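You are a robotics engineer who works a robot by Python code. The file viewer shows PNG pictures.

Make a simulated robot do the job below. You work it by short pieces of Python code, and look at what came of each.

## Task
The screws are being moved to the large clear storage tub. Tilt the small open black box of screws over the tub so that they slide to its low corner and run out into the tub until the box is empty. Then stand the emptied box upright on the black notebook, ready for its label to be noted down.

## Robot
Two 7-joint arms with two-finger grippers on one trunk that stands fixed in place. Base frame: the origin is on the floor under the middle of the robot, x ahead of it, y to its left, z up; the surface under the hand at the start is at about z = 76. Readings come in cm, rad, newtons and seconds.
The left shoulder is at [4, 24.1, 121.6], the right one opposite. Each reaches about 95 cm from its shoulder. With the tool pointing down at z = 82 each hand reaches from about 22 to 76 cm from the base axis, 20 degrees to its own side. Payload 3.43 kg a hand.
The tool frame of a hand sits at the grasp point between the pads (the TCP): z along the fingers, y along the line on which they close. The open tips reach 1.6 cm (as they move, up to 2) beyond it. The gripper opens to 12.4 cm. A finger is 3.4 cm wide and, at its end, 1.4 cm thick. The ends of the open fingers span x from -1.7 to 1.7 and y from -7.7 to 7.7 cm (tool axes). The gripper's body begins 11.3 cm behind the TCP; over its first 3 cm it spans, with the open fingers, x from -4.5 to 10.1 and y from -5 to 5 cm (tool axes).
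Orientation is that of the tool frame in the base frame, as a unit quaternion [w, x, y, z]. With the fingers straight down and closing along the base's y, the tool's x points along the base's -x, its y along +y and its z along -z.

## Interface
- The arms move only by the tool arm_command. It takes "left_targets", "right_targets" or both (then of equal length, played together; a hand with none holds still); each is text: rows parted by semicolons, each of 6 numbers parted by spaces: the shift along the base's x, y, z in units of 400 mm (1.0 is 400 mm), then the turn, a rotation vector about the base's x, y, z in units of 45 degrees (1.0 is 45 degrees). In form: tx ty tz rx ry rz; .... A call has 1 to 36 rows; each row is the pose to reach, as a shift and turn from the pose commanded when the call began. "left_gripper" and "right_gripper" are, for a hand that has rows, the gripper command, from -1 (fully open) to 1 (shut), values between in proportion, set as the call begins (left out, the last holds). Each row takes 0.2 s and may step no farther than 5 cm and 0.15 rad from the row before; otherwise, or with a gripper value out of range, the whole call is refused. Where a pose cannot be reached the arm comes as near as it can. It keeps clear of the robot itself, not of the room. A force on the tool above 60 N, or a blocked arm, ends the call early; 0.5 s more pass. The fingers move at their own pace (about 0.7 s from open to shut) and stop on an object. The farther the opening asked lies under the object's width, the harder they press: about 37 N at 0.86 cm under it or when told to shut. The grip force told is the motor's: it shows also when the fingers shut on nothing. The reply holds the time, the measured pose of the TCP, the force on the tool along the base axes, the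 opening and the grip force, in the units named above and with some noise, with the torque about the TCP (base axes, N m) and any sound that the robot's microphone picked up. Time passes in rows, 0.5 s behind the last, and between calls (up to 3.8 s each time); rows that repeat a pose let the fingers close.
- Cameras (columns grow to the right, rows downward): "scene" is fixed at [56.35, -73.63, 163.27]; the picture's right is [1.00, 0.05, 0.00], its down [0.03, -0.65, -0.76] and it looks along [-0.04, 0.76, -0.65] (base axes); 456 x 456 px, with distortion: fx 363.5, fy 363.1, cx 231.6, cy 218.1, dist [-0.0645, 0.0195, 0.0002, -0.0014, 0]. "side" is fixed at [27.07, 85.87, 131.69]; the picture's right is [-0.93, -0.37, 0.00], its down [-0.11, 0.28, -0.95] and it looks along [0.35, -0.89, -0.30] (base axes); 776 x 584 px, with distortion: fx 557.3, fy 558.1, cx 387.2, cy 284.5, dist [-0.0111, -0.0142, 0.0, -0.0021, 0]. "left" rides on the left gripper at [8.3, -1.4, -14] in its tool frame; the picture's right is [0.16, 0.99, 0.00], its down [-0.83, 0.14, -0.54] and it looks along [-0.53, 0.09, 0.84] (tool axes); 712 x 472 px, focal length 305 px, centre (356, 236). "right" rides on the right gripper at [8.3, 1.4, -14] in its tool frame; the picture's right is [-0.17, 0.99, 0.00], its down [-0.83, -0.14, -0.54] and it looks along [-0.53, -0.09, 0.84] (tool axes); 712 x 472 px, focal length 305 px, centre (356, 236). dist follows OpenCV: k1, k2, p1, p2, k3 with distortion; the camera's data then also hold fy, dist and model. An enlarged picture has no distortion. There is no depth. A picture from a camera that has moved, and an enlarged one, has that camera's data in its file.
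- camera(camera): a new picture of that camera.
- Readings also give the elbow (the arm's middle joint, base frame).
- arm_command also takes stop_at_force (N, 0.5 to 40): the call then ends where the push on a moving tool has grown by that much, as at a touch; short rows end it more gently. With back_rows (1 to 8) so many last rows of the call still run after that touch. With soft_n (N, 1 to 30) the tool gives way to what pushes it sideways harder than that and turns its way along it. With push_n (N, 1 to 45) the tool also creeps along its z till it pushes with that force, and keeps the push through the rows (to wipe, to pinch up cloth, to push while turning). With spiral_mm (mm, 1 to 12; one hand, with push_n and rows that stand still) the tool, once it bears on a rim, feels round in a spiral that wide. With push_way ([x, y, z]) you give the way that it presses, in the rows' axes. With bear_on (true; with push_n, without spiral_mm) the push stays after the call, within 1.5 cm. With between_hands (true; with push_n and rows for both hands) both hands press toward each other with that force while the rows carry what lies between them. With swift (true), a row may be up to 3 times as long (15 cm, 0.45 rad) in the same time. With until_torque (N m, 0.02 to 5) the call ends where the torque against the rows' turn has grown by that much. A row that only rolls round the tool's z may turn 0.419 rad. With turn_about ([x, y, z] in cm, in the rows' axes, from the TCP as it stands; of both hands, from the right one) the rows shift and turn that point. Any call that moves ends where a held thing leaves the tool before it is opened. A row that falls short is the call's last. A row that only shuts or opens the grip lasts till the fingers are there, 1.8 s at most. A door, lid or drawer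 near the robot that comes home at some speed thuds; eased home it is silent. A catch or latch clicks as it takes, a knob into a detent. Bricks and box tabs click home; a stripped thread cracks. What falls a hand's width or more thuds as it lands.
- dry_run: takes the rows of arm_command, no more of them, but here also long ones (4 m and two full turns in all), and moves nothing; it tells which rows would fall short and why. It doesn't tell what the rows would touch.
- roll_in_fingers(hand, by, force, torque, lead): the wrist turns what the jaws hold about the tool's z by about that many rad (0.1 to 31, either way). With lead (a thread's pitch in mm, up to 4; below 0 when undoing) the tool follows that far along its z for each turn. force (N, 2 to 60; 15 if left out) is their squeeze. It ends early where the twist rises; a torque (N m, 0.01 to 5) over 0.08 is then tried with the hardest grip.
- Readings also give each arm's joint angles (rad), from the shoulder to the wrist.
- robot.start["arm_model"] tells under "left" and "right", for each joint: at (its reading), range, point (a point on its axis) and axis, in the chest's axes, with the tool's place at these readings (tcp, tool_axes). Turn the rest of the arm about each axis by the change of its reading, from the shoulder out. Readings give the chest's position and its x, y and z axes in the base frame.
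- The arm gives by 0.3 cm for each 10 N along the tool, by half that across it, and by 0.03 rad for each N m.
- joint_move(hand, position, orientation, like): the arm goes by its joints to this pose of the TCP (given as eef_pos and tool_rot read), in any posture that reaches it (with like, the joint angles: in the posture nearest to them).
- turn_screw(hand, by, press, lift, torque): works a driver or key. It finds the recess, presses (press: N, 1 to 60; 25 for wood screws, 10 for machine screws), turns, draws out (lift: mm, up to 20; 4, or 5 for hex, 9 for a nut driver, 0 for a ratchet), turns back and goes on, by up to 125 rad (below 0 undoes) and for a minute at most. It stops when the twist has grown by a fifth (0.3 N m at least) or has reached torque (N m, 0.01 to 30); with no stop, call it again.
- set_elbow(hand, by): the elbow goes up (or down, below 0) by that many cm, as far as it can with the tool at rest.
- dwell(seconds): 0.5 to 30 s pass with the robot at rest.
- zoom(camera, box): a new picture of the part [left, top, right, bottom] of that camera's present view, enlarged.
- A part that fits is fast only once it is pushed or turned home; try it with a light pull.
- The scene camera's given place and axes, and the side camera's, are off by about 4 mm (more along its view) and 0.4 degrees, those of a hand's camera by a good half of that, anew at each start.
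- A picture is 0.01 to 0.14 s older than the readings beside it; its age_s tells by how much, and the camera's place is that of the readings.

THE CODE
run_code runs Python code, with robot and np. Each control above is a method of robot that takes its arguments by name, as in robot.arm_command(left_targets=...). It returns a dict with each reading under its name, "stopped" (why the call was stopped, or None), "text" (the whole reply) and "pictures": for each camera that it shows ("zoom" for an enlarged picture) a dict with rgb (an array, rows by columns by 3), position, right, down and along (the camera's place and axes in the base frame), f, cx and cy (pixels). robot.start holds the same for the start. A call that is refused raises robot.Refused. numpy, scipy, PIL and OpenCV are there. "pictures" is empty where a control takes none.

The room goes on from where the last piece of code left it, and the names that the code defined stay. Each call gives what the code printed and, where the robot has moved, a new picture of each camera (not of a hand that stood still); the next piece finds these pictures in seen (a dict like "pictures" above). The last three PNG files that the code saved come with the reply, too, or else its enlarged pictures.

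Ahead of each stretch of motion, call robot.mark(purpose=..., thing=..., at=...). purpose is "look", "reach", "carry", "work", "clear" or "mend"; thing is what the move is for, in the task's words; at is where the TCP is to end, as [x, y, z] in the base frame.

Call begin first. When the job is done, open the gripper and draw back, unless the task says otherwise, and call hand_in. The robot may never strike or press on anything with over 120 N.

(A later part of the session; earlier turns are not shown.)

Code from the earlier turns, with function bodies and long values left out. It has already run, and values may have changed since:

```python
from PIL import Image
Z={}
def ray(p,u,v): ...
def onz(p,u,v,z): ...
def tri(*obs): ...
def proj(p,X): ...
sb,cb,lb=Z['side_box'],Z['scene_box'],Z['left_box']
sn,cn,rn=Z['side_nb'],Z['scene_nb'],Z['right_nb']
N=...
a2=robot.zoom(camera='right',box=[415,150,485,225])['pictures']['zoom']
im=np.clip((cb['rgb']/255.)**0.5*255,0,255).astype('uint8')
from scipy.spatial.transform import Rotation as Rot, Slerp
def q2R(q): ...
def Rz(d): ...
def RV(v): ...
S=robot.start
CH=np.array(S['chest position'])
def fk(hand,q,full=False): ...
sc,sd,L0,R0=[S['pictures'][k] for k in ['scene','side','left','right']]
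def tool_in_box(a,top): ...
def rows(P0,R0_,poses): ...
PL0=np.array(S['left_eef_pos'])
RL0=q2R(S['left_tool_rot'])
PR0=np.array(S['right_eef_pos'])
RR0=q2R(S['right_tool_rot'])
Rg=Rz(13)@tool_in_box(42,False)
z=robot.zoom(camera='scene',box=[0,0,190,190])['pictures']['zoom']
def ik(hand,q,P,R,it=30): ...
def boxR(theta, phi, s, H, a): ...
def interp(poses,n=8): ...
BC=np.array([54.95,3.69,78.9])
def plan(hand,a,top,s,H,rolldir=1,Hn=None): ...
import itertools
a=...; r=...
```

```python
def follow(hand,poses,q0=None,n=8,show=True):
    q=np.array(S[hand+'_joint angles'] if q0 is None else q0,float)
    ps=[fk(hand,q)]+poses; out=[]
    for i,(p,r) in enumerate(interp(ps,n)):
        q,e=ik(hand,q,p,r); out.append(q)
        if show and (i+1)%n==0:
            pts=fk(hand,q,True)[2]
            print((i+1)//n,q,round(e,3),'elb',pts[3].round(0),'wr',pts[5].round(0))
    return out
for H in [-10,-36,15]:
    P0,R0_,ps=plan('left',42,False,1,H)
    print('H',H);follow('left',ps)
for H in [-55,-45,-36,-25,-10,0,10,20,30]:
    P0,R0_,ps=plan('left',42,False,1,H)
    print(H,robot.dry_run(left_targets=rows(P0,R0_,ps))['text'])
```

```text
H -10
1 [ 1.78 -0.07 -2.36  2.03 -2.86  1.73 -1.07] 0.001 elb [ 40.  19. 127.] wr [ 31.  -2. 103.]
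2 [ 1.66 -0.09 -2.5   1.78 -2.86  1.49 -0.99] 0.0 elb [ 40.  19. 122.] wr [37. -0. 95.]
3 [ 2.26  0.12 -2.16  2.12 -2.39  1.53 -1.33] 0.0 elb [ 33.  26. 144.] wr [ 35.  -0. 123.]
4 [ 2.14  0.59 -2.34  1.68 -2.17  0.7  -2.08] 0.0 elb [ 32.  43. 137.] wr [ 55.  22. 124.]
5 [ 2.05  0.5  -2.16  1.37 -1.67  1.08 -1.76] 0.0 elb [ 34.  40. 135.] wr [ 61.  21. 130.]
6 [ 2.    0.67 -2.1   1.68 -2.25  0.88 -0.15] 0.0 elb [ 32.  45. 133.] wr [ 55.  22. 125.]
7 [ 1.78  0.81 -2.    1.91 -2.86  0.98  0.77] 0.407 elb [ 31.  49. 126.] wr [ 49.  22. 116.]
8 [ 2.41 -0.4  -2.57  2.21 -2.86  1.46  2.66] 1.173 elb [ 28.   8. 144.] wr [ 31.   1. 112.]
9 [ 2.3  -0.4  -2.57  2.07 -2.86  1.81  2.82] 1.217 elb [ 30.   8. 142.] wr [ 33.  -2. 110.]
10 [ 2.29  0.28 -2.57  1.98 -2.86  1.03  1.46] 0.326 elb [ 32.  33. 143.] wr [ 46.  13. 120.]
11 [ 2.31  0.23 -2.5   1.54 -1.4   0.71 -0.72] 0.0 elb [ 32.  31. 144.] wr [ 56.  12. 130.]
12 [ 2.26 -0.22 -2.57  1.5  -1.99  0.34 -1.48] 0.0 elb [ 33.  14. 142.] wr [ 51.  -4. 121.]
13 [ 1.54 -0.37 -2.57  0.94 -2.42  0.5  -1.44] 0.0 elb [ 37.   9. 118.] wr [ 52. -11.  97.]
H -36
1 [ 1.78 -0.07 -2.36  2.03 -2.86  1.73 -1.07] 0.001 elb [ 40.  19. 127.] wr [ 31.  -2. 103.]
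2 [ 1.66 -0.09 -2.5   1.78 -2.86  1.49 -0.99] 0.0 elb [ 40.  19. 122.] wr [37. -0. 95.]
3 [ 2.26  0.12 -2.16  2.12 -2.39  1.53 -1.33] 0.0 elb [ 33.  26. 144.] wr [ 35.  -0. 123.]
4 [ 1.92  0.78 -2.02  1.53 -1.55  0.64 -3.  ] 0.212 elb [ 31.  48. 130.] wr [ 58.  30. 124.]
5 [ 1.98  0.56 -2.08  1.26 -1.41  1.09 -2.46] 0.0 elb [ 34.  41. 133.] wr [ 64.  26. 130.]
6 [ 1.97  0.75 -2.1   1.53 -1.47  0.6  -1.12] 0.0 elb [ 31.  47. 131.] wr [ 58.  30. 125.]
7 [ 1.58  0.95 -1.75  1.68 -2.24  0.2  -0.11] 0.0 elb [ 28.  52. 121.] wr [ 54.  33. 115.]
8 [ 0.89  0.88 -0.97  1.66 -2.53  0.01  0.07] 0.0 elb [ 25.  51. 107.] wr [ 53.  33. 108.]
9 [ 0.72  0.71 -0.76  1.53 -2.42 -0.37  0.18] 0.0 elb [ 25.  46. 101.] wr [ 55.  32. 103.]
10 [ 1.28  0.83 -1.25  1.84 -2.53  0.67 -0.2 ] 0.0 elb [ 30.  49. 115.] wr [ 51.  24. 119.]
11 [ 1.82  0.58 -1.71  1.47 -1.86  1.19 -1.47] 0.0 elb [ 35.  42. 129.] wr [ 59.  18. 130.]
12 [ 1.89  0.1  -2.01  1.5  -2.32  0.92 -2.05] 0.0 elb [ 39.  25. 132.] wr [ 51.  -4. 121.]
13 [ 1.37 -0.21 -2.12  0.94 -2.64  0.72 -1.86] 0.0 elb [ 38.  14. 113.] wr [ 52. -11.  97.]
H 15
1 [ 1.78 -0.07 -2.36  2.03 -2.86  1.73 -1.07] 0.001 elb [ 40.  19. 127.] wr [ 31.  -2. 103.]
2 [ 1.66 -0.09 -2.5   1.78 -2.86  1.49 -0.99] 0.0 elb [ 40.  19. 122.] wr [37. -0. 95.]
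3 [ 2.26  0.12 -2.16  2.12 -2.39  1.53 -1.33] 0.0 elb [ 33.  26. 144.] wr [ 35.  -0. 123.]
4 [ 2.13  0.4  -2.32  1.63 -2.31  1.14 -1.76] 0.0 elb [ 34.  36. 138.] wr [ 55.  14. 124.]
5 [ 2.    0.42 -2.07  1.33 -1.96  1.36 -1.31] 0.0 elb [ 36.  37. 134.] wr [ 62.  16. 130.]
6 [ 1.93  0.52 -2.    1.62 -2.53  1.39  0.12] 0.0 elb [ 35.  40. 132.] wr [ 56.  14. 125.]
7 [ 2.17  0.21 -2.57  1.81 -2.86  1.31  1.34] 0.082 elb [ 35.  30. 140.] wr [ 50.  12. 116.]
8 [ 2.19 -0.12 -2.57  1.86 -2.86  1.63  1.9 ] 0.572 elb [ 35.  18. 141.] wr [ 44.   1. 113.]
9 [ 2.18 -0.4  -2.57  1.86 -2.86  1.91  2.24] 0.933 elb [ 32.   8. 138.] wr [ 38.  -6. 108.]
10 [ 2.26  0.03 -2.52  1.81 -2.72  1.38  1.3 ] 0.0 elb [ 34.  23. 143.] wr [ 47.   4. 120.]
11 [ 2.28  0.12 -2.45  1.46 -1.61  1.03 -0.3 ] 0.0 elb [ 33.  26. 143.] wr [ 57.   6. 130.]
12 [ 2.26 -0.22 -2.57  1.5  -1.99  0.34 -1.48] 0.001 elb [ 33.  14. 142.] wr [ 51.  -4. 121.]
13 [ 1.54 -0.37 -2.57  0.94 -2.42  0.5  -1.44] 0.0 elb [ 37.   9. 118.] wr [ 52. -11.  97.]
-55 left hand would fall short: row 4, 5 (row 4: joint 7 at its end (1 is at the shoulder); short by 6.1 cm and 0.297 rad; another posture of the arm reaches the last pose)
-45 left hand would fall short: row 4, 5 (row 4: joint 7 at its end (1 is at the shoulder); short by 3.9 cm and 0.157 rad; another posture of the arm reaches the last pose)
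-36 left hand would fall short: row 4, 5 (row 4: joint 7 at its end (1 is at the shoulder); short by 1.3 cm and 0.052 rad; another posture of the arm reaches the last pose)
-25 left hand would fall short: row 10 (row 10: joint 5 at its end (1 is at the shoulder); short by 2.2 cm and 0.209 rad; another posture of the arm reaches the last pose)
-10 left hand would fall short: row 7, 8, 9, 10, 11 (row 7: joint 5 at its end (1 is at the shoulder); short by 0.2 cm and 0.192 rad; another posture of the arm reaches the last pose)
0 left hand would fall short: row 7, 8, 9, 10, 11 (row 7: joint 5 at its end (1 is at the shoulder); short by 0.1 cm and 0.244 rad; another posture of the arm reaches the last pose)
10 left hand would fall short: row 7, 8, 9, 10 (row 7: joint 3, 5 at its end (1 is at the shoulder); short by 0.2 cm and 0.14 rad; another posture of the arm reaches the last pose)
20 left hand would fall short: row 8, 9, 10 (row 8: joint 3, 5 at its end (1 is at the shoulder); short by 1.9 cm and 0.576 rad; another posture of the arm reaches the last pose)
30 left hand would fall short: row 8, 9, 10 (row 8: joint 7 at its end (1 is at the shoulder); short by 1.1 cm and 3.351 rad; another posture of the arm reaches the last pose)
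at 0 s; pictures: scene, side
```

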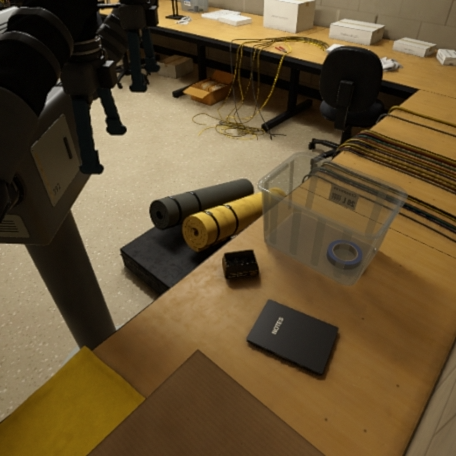

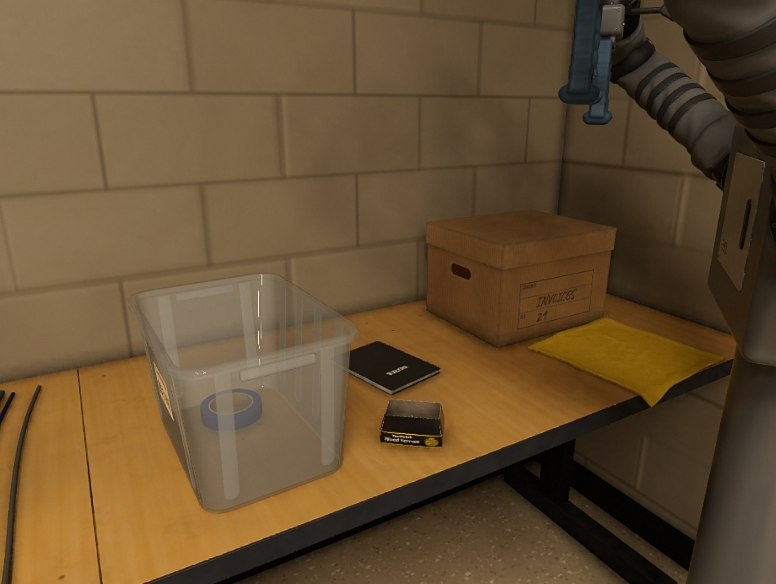

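```python
TC=np.array([81.85,15.7]); U=np.array([np.cos(np.radians(-36)),np.sin(np.radians(-36))]); V=np.array([-U[1],U[0]])
def uv(p): d=np.array(p)[...,:2]-TC; return np.stack([d@U,d@V],-1)
def xy(u,v): return TC+u*U+v*V
A_=42; T=tool_in_box(A_,False); Rg=Rz(13)@T
LIP=np.array([4.65,2.7,2.6])
def rimdist(p):
    q=np.abs(uv(p))-np.array([18.4-3,12.8-3]); sd_=np.linalg.norm(np.maximum(q,0),axis=-1)+np.minimum(q.max(-1),0)-3
    dh=np.maximum(np.abs(sd_)-1.0,0); dz=np.maximum(np.array(p)[...,2]-99.8,0)
    return np.hypot(dh,dz)
def grid(a,b,c): return np.array(list(itertools.product(a,b,c)),float)
HAND=np.vstack([grid([-1.7,1.7],[-5.2,5.2],np.linspace(-11,2,14)),grid(np.linspace(-4.5,3,4),np.linspace(-5,5,5),np.linspace(-17,-11.3,4)),
  grid([6.5,9,11.3],[-4.5,-1.4,2],[-17,-14.5,-12.5]),
  np.array([[5.5*np.cos(t),5.5*np.sin(t),z] for t in np.linspace(0,6.28,12) for z in [-19,-22,-25,-28]])])
BOXP=grid(np.linspace(-5.5,5.5,4),np.linspace(-3.6,3.6,3),[-2.9,0,2.6])
def pour_pose(th,phi,H,lu,lv,lz):
    Rb=boxR(th,phi,1,H,A_); lip=np.r_[xy(lu,lv),lz]; return lip-Rb@LIP,Rb@T,Rb
for th,phi,H,lu,lv,lz in [(0,40,-5,-6,0,109),(30,40,-12,-6,0,106),(60,40,-24,-6,0,102),(90,40,-38,-6,0,99),(110,40,-47,-6,0,99),(125,38,-52,-6,0,100),(140,35,-56,-6,0,103),(158,35,-58,-6,0,107)]:
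    P,R,Rb=pour_pose(th,phi,H,lu,lv,lz)
    val=Rb@np.array([-.8,-.85,3.1])/3.31
    print(th,P,'tool pitch',round(np.degrees(np.arcsin(R[2,2]))),'valley uv',np.array([val[:2]@U,val[:2]@V]),'slope',round(np.degrees(np.arcsin(-val[2]))),'hand clr',rimdist(P+HAND@R.T).min().round(1),'box clr',rimdist(P+BOXP@Rb.T).min().round(1))
def fullplan(H1,dz=0,du=0):
    pre=BC-Rg[:,2]*8+[0,0,2]
    ps=[(pre,Rg),(BC,Rg),(BC+[-1,0,14],Rg),(BC+[1,2,28],Rz(5)@T)]
    pp=[]
    for th,phi,f,lz in [(0,40,0,109),(30,40,.13,106),(60,40,.36,103),(90,40,.62,100),(110,40,.8,100),(125,38,.9,101),(140,35,.96,103.5),(150,35,1,106),(160,35,1,108)]:
        pp.append(pour_pose(th,phi,-5+(H1+5)*f,-6+du,0,lz+dz)[:2])
    ps+=pp+pp[-2::-1][:-1]
    ps+=[(np.array([68,0,108]),Rz(-12)@T),(np.array([68,-15,97]),Rz(-22)@T),(np.array([69.5,-19.4,80.1]),Rz(-25)@T)]
    return ps
for H1 in [-40,-50,-60,-70,-80]:
    ps=fullplan(H1)
    print(H1,len(ps),robot.dry_run(left_targets=rows(PL0,RL0,ps))['text'])
follow('left',fullplan(-60));
```

```text
0 [ 72.13  16.94 106.4 ] tool pitch -42 valley uv [-0.07 -0.34] slope -69 hand clr 4.9 box clr 3.9
30 [ 73.23  14.61 106.4 ] tool pitch -60 valley uv [0.02 0.17] slope -80 hand clr 6.3 box clr 5.5
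60 [ 76.74  14.25 105.29] tool pitch -56 valley uv [-0.41  0.49] slope -50 hand clr 4.8 box clr 4.7
90 [ 76.85  16.47 104.3 ] tool pitch -35 valley uv [-0.72  0.6 ] slope -21 hand clr 5.0 box clr 5.8
110 [ 76.24  18.41 104.87] tool pitch -18 valley uv [-0.73  0.69] slope -1 hand clr 2.2 box clr 7.3
125 [ 76.1   20.   105.85] tool pitch -6 valley uv [-0.67  0.7 ] slope 15 hand clr 0.8 box clr 7.1
140 [ 76.18  21.56 108.44] tool pitch 7 valley uv [-0.56  0.67] slope 30 hand clr 1.3 box clr 8.0
158 [ 76.24  23.17 111.42] tool pitch 23 valley uv [-0.38  0.56] slope 48 hand clr 1.4 box clr 10.3
-40 23 every row is in reach
-50 23 every row is in reach
-60 23 every row is in reach
-70 23 left hand would fall short: row 13, 14 (row 13: the arm is stretched; short by 1.6 cm and 0.192 rad; another posture of the arm reaches the last pose)
-80 23 left hand would fall short: row 11, 12, 13, 14, 15, 16 (row 11: the arm is stretched; short by 1.7 cm and 0.209 rad; another posture of the arm reaches the last pose)
1 [ 1.78 -0.07 -2.36  2.03 -2.86  1.73 -1.07] 0.001 elb [ 40.  19. 127.] wr [ 31.  -2. 103.]
2 [ 1.66 -0.09 -2.5   1.78 -2.86  1.49 -0.99] 0.0 elb [ 40.  19. 122.] wr [37. -0. 95.]
3 [ 1.98 -0.   -2.35  2.03 -2.67  1.53 -1.11] 0.0 elb [ 38.  22. 134.] wr [ 36.  -0. 109.]
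4 [ 2.26  0.24 -2.23  2.13 -2.46  1.35 -1.41] 0.0 elb [ 33.  31. 143.] wr [ 38.   4. 123.]
5 [ 2.13  0.51 -2.35  1.72 -2.31  0.81 -1.87] 0.0 elb [ 33.  40. 137.] wr [ 54.  19. 123.]
6 [ 2.03  0.43 -2.18  1.38 -1.68  1.   -2.02] 0.0 elb [ 35.  37. 135.] wr [ 61.  17. 128.]
7 [ 1.92  0.46 -2.06  1.23 -1.58  0.93 -1.38] 0.0 elb [ 36.  38. 132.] wr [ 64.  20. 127.]
8 [ 1.71  0.73 -1.86  1.4  -1.48  0.5  -1.12] 0.0 elb [ 33.  46. 125.] wr [ 61.  29. 119.]
9 [ 1.3   0.83 -1.36  1.33 -1.    0.52 -1.77] 0.0 elb [ 30.  49. 115.] wr [ 61.  36. 113.]
10 [ 1.09  0.77 -1.06  1.19 -0.75  0.74 -2.13] 0.0 elb [ 30.  48. 110.] wr [ 62.  40. 109.]
11 [ 1.01  0.69 -0.9   1.03 -0.61  0.97 -2.31] 0.0 elb [ 30.  46. 107.] wr [ 63.  42. 106.]
12 [ 1.    0.62 -0.83  0.89 -0.55  1.15 -2.4 ] 0.0 elb [ 31.  44. 107.] wr [ 65.  43. 104.]
13 [ 0.99  0.55 -0.77  0.78 -0.49  1.28 -2.46] 0.0 elb [ 32.  42. 106.] wr [ 65.  43. 102.]
14 [ 1.    0.62 -0.83  0.89 -0.55  1.15 -2.4 ] 0.0 elb [ 31.  44. 107.] wr [ 65.  43. 104.]
15 [ 1.01  0.69 -0.9   1.03 -0.61  0.97 -2.31] 0.0 elb [ 30.  46. 107.] wr [ 63.  42. 106.]
16 [ 1.09  0.77 -1.06  1.19 -0.75  0.74 -2.13] 0.0 elb [ 30.  48. 110.] wr [ 62.  40. 109.]
17 [ 1.3   0.83 -1.36  1.33 -0.99  0.52 -1.77] 0.0 elb [ 30.  49. 115.] wr [ 61.  36. 113.]
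18 [ 1.73  0.73 -1.89  1.4  -1.45  0.48 -1.12] 0.0 elb [ 33.  46. 125.] wr [ 61.  29. 119.]
19 [ 1.93  0.45 -2.08  1.23 -1.56  0.92 -1.38] 0.0 elb [ 36.  38. 132.] wr [ 64.  20. 127.]
20 [ 2.04  0.43 -2.19  1.38 -1.66  0.99 -2.01] 0.0 elb [ 35.  37. 135.] wr [ 61.  17. 128.]
21 [ 2.18  0.19 -2.29  1.71 -2.24  0.85 -1.72] 0.0 elb [ 35.  29. 141.] wr [ 50.   4. 124.]
22 [ 1.89 -0.12 -2.26  1.39 -2.35  0.77 -1.69] 0.0 elb [ 39.  17. 131.] wr [ 51.  -8. 113.]
23 [ 1.45 -0.3  -2.36  0.89 -2.47  0.59 -1.68] 0.0 elb [ 38.  11. 115.] wr [ 53. -12.  96.]
at 0 s; pictures: scene, side
```

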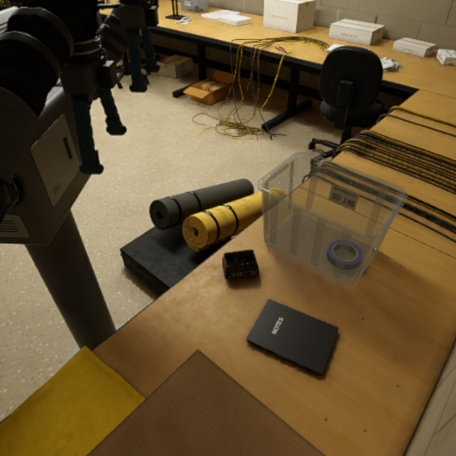

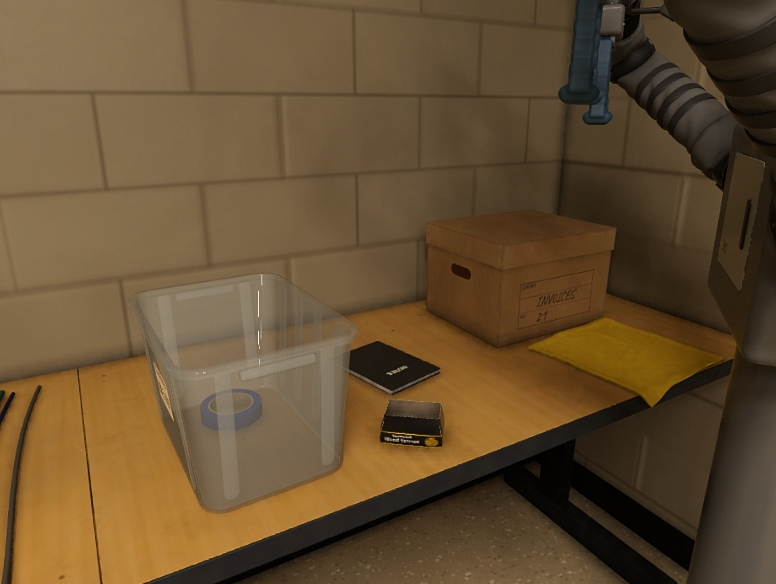

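```python
from scipy.interpolate import CubicSpline, PchipInterpolator
from scipy.spatial.transform import RotationSpline
cmd={'P':PL0.copy(),'R':RL0.copy()}
def ease(t): return t*t*(3-2*t)
def smooth(keys,vmax=4.0,wmax=0.12,n=None,start=None):
    ks=[start or (cmd['P'],cmd['R'])]+list(keys)
    Ps=np.array([k[0] for k in ks],float); Rs=Rot.from_matrix([k[1] for k in ks])
    d=np.maximum(np.linalg.norm(np.diff(Ps,axis=0),axis=1)/vmax,(Rs[1:]*Rs[:-1].inv()).magnitude()/wmax)
    s=np.r_[0,np.cumsum(np.maximum(d,1e-3))]
    fp=PchipInterpolator(s,Ps); fr=RotationSpline(s,Rs) if len(ks)>2 else Slerp(s,Rs)
    n=n or int(np.ceil(s[-1]))+3
    w=np.minimum(1,np.minimum(np.arange(1,n+1),np.arange(n,0,-1))/4.); t=np.cumsum(w)/w.sum()*s[-1]; t[-1]=s[-1]
    return [(fp(x),fr(min(x,s[-1])).as_matrix()) for x in t]
def steps(ps):
    ps=[(cmd['P'],cmd['R'])]+ps
    return len(ps)-1,max(np.linalg.norm(b[0]-a[0]) for a,b in zip(ps,ps[1:])).round(2),round(max(Rot.from_matrix(b[1]@a[1].T).magnitude() for a,b in zip(ps,ps[1:])),3)
def show(r):
    for k in ['stopped','time_s','left_eef_pos','left_tool_rot','left_contact_force','left_wrist_torque','left_grip_width','left_finger_force','left_joint angles','left_elbow']: print(k,r.get(k))
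    for l in r['text'].split('\n'):
        if not l.startswith(('left_','right_','chest','time_s')): print('>>',l)
def dry(ps): return robot.dry_run(left_targets=rows(cmd['P'],cmd['R'],ps))['text']
def go(ps,**kw):
    global last
    r=robot.arm_command(left_targets=rows(cmd['P'],cmd['R'],ps),**kw); last=r
    if r['stopped']: cmd['P']=np.array(r['left_eef_pos']);cmd['R']=q2R(r['left_tool_rot'])
    else: cmd['P']=np.array(ps[-1][0],float);cmd['R']=ps[-1][1]
    show(r); print('err',np.array(r['left_eef_pos'])-ps[-1][0],np.degrees(Rot.from_matrix(q2R(r['left_tool_rot'])@ps[-1][1].T).as_rotvec()))
    return r
def br(p,g=0.6): return Image.fromarray(np.clip((p['rgb']/255.)**g*255,0,255).astype('uint8'))
pre=BC-Rg[:,2]*7+[0,0,2.5]
mid=(np.array([41,8.5,110.]),Rz(5)@tool_in_box(66,False))
ps=smooth([mid,(pre,Rg)])
print(pre,steps(ps),dry(ps))
robot.mark(purpose='reach',thing='small open black box of screws',at=list(map(float,BC)))
if dry(ps).startswith('every'): go(ps,left_gripper=-1)
```

```text
[49.88  2.52 86.08] (17, np.float64(3.73), 0.063) every row is in reach
stopped None
time_s 4.0
left_eef_pos [49.76, 2.51, 86.13]
left_tool_rot [0.402, -0.101, 0.909, 0.046]
left_contact_force [-0.3, 0.2, -0.5]
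left_wrist_torque [0.02, 0.0, 0.01]
left_grip_width 12.38
left_finger_force 0.1
left_joint angles [1.78, -0.056, -2.358, 2.025, -2.866, 1.71, -1.079]
left_elbow [40.18, 19.84, 127.04]
>> left joints allow a turn about the tool's z of: [2.269, -4.014]
err [-0.12 -0.01  0.05] [ 0.08  0.29 -0.26]
at 4 s; pictures: scene, left, side
```

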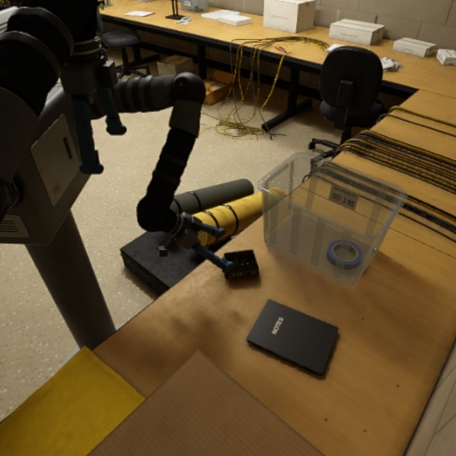

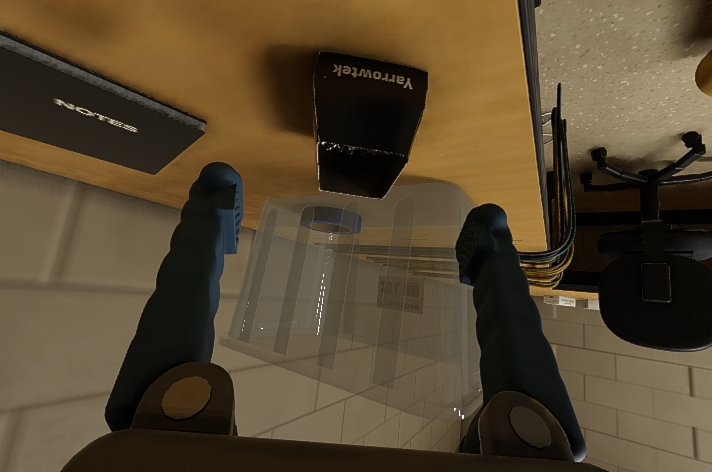

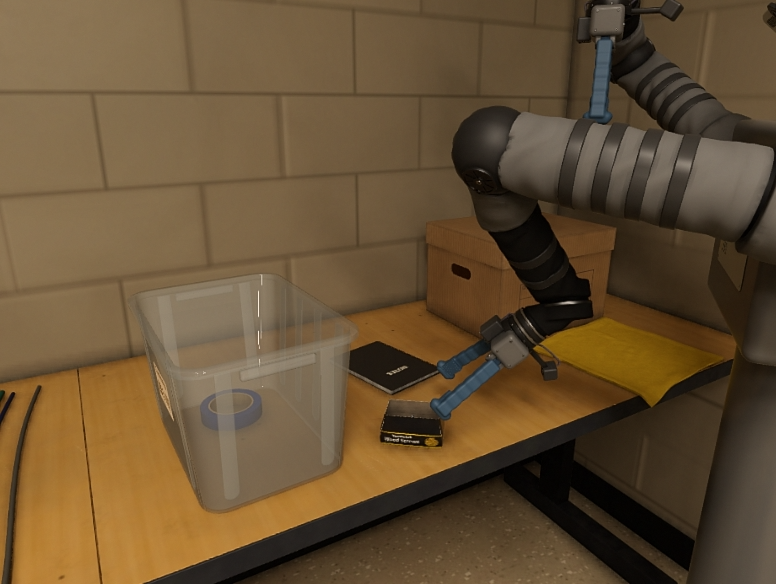

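```python
w=robot.zoom(camera='left',box=[280,35,460,215])['pictures']['zoom']
print({a:(b if a!='rgb' else b.shape) for a,b in w.items()})
Image.fromarray(np.array(br(w,0.45).resize((1424,944),Image.BICUBIC))).save('a.png')
s2=robot.zoom(camera='side',box=[365,290,595,460])['pictures']['zoom']; br(s2).save('b.png')
for X in [[51.02,.03,81.47],[60.08,2.12,81.44],[49.82,5.25,81.47],[58.89,7.34,81.48],[50.71,-.83,76.1],[49.02,5.71,76.1]]: print(X,2*proj(w,X))
```

```text
{'position': array([34.57, -2.45, 89.37]), 'right': array([-0.33,  0.94, -0.12]), 'down': array([0.12, 0.17, 0.98]), 'along': array([ 0.94,  0.3 , -0.17]), 'f': 800.2, 'cx': 319.3, 'cy': 527.1, 'age_s': 0.031, 'rgb': (472, 712, 3)}
[51.02, 0.03, 81.47] [449.39 571.31]
[60.08, 2.12, 81.44] [455.05 823.05]
[49.82, 5.25, 81.47] [924.78 649.09]
[58.89, 7.34, 81.48] [769.71 872.77]
[50.71, -0.83, 76.1] [448.32  94.67]
[49.02, 5.71, 76.1] [1037.56  194.31]
at 4 s; pictures: a.png, b.png
```

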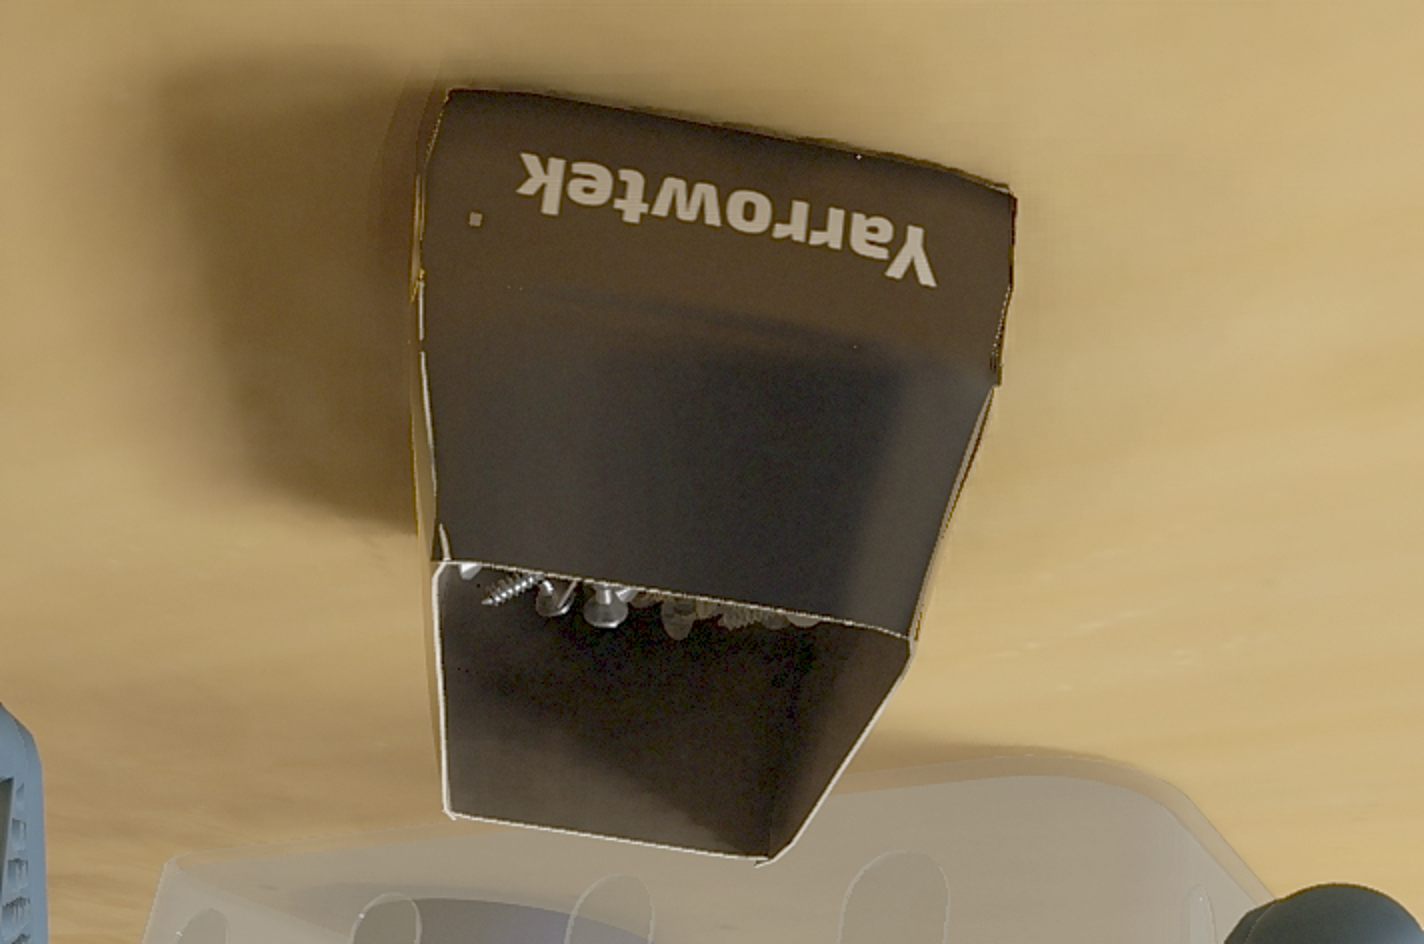

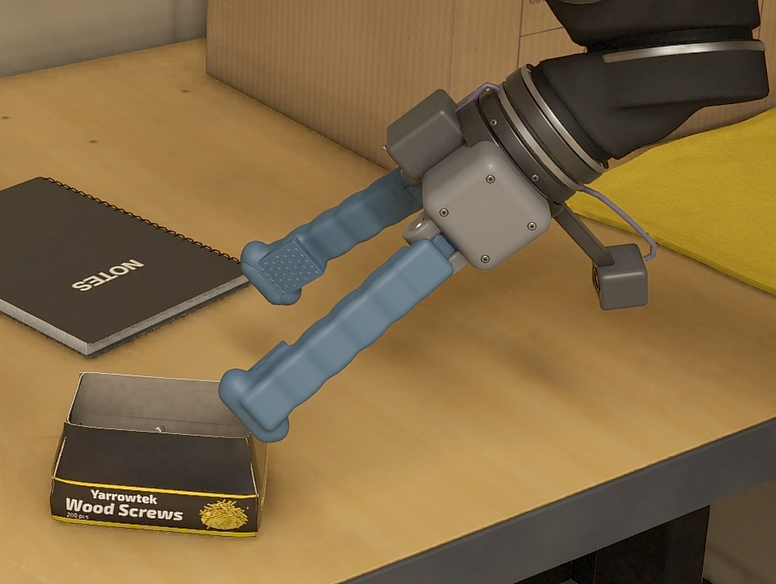

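```python
e1=Rz(13)[:,0];e2=Rz(13)[:,1]
def onplane(p,u,v,X0,n):
    o,d=ray(p,u/2,v/2); return o+d*((X0-o)@n)/(d@n)
for nm,(u,v),off in [('rimR',(436,562),-4.65),('rimL',(914,638),-4.65),('farR',(446,815),4.65),('farL',(772,864),4.65),('belR',(417,290),-5.4),('belL',(1000,383),-5.4),('botR',(450,90),-5.2),('botL',(1016,194),-5.2)]:
    X=onplane(w,u,v,BC+e1*off,e1); print(nm,round((X-BC)@e2,2),X[2].round(2))
G=BC-0.4*e1-0.12*e2; G[2]=78.75
ps=smooth([(G,Rg)],vmax=1.8)
print(G,steps(ps),dry(ps))
if dry(ps).startswith('every'): go(ps)
s2=robot.zoom(camera='side',box=[365,340,545,475])['pictures']['zoom']; br(s2).save('b.png')
```

```text
rimR -2.84 81.39
rimL 2.54 81.36
farR -2.85 81.32
farL 2.69 81.32
belR -3.42 78.7
belL 3.04 78.57
botR -3.44 76.08
botL 3.09 76.04
[54.59  3.48 78.75] (8, np.float64(1.75), 0.0) every row is in reach
stopped None
time_s 6.1
left_eef_pos [54.58, 3.59, 78.68]
left_tool_rot [0.403, -0.103, 0.908, 0.048]
left_contact_force [0.1, -0.4, 1.2]
left_wrist_torque [0.02, -0.02, 0.05]
left_grip_width 12.38
left_finger_force 0.1
left_joint angles [1.66, -0.101, -2.506, 1.78, -2.862, 1.494, -0.99]
left_elbow [40.03, 18.72, 122.22]
>> left joints allow a turn about the tool's z of: [2.094, -4.014]
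err [-0.01  0.11 -0.07] [0.21 0.16 0.05]
at 6 s; pictures: scene, left, side, b.png
```

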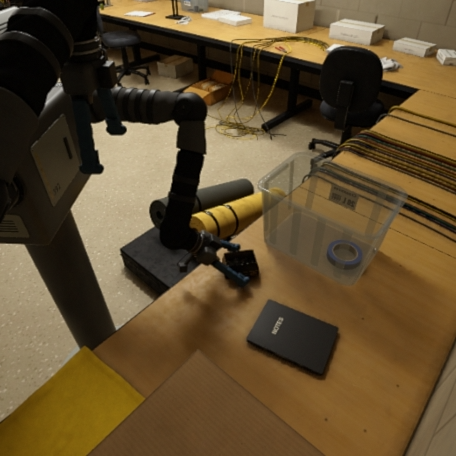

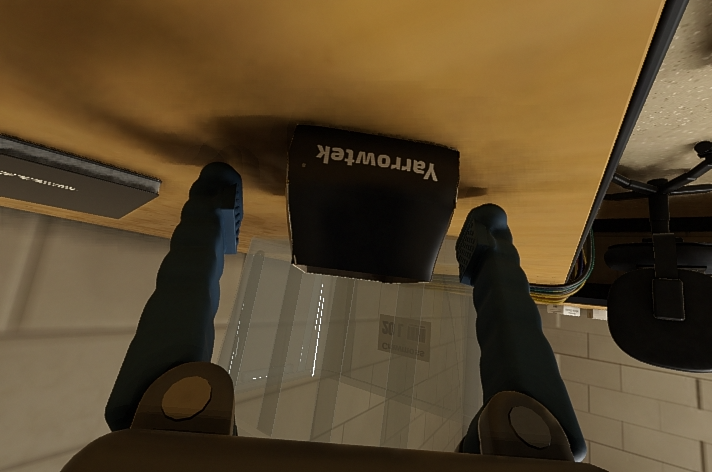

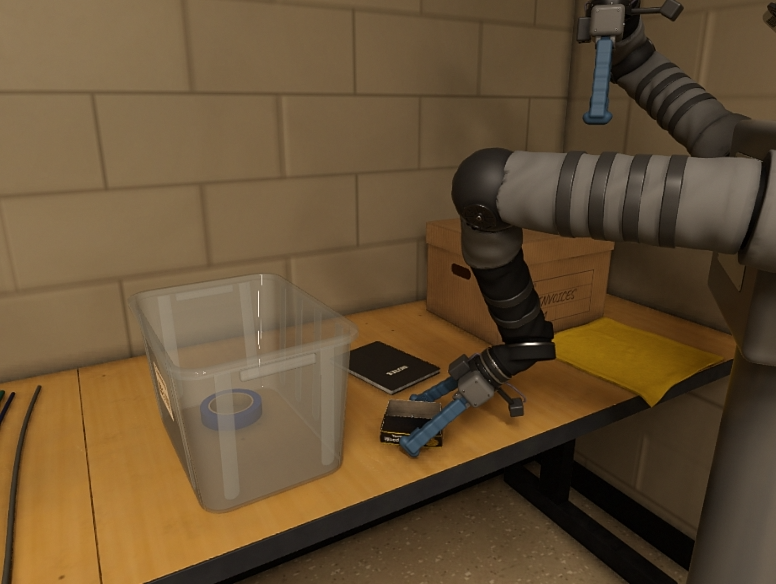

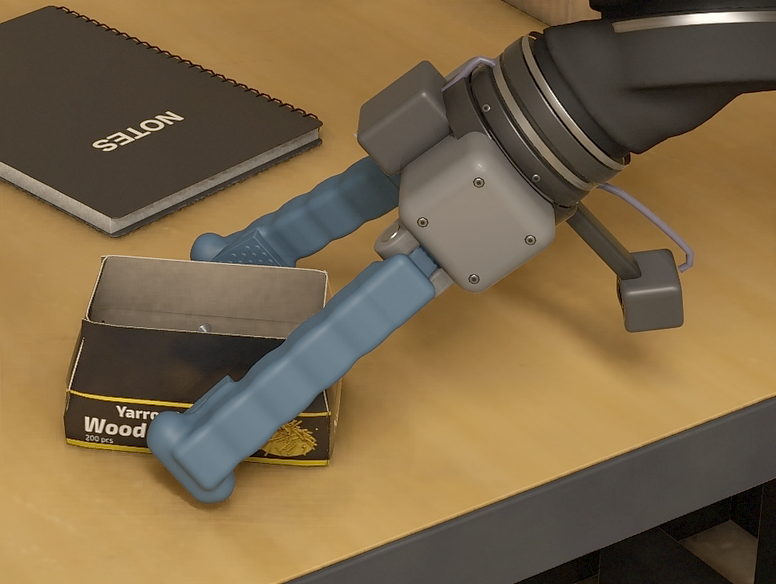

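```python
def gw(w): return float(1-2*w/12.4)
go([(cmd['P'],cmd['R'])]*4,left_gripper=gw(6.3))
s2=robot.zoom(camera='side',box=[365,375,485,465])['pictures']['zoom']; br(s2).save('b.png')
s3=robot.zoom(camera='scene',box=[190,220,275,305])['pictures']['zoom']; br(s3,0.5).resize((800,800),Image.BICUBIC).save('c.png')
```

```text
stopped None
time_s 7.6
left_eef_pos [54.57, 3.63, 78.66]
left_tool_rot [0.404, -0.102, 0.908, 0.047]
left_contact_force [-0.5, 1.5, 0.4]
left_wrist_torque [-0.16, 0.26, -0.09]
left_grip_width 7.2
left_finger_force 29.7
left_joint angles [1.658, -0.101, -2.508, 1.78, -2.864, 1.496, -0.988]
left_elbow [40.35, 18.82, 122.52]
>> left joints allow a turn about the tool's z of: [2.094, -4.014]
err [-0.02  0.15 -0.09] [ 0.16  0.05 -0.11]
at 8 s; pictures: scene, left, side, b.png, c.png
```

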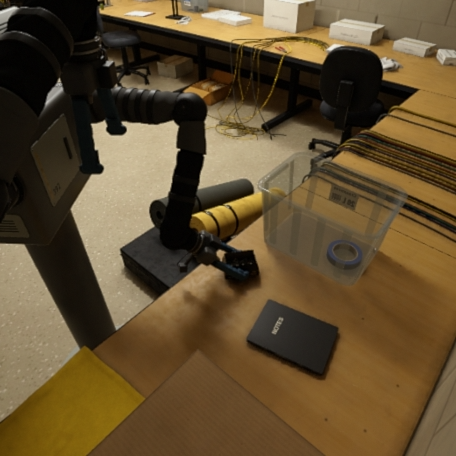

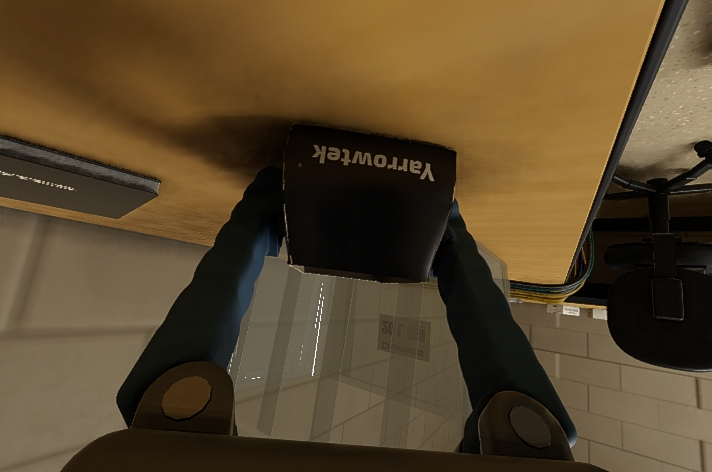

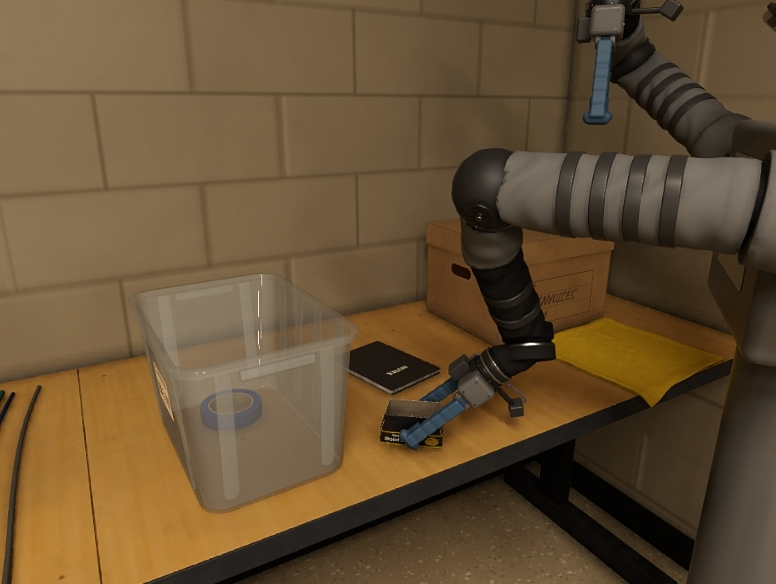

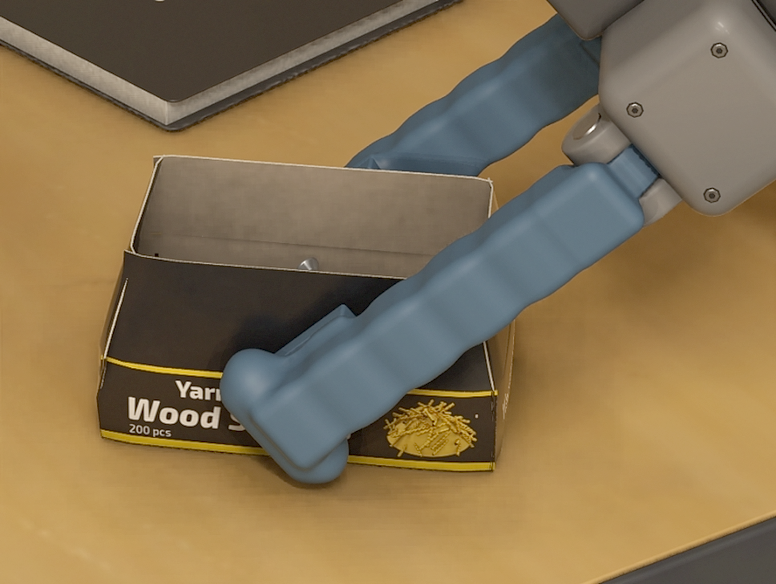

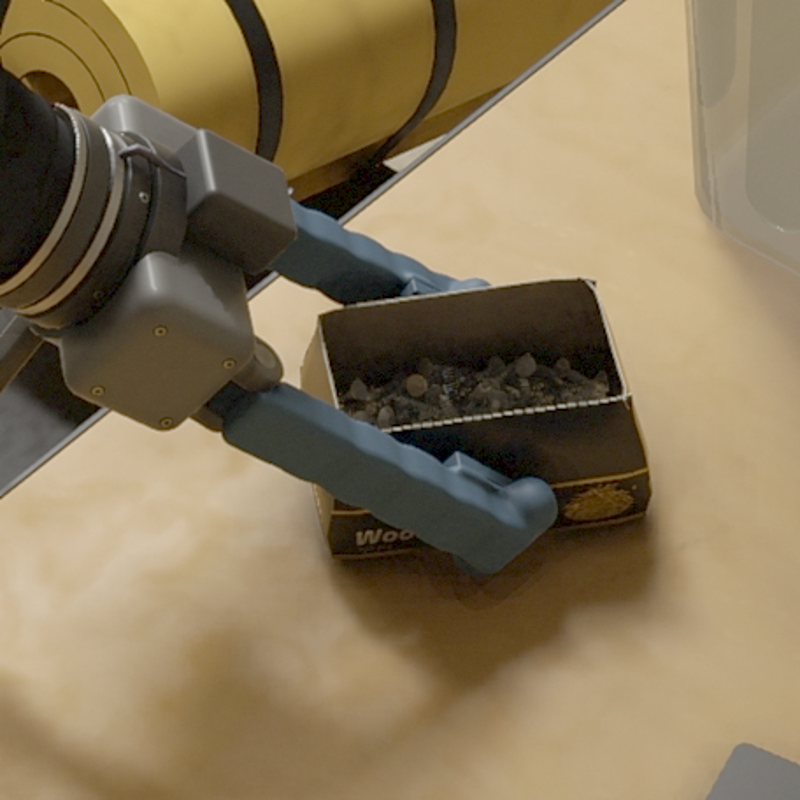

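```python
W0=seen['left']
Pgrasp=np.array(last['left_eef_pos']); Rgrasp=q2R(last['left_tool_rot'])
robot.mark(purpose='carry',thing='small open black box of screws, to above the large clear storage tub',at=[72.,15.,107.])
ps=smooth([(G+[0,0,6],Rg)],vmax=2.0)
print(steps(ps),dry(ps))
go(ps)
w1=robot.camera(camera='left')['pictures']['left']
Image.fromarray(np.hstack([np.array(br(W0,0.5))[90:320,220:520],np.array(br(w1,0.5))[90:320,220:520]])).resize((1500,575),Image.BICUBIC).save('a.png')
```

```text
(6, np.float64(1.5), 0.0) every row is in reach
stopped None
time_s 9.3
left_eef_pos [54.58, 3.71, 84.7]
left_tool_rot [0.402, -0.102, 0.909, 0.047]
left_contact_force [0.4, 0.5, -5.0]
left_wrist_torque [0.0, 0.02, 0.01]
left_grip_width 7.2
left_finger_force 30.4
left_joint angles [1.801, -0.063, -2.447, 1.897, -2.786, 1.503, -1.028]
left_elbow [40.07, 19.9, 127.38]
>> left joints allow a turn about the tool's z of: [2.094, -4.014]
err [-0.01  0.23 -0.05] [ 0.13  0.3  -0.11]
at 9 s; pictures: scene, left, side, a.png
```

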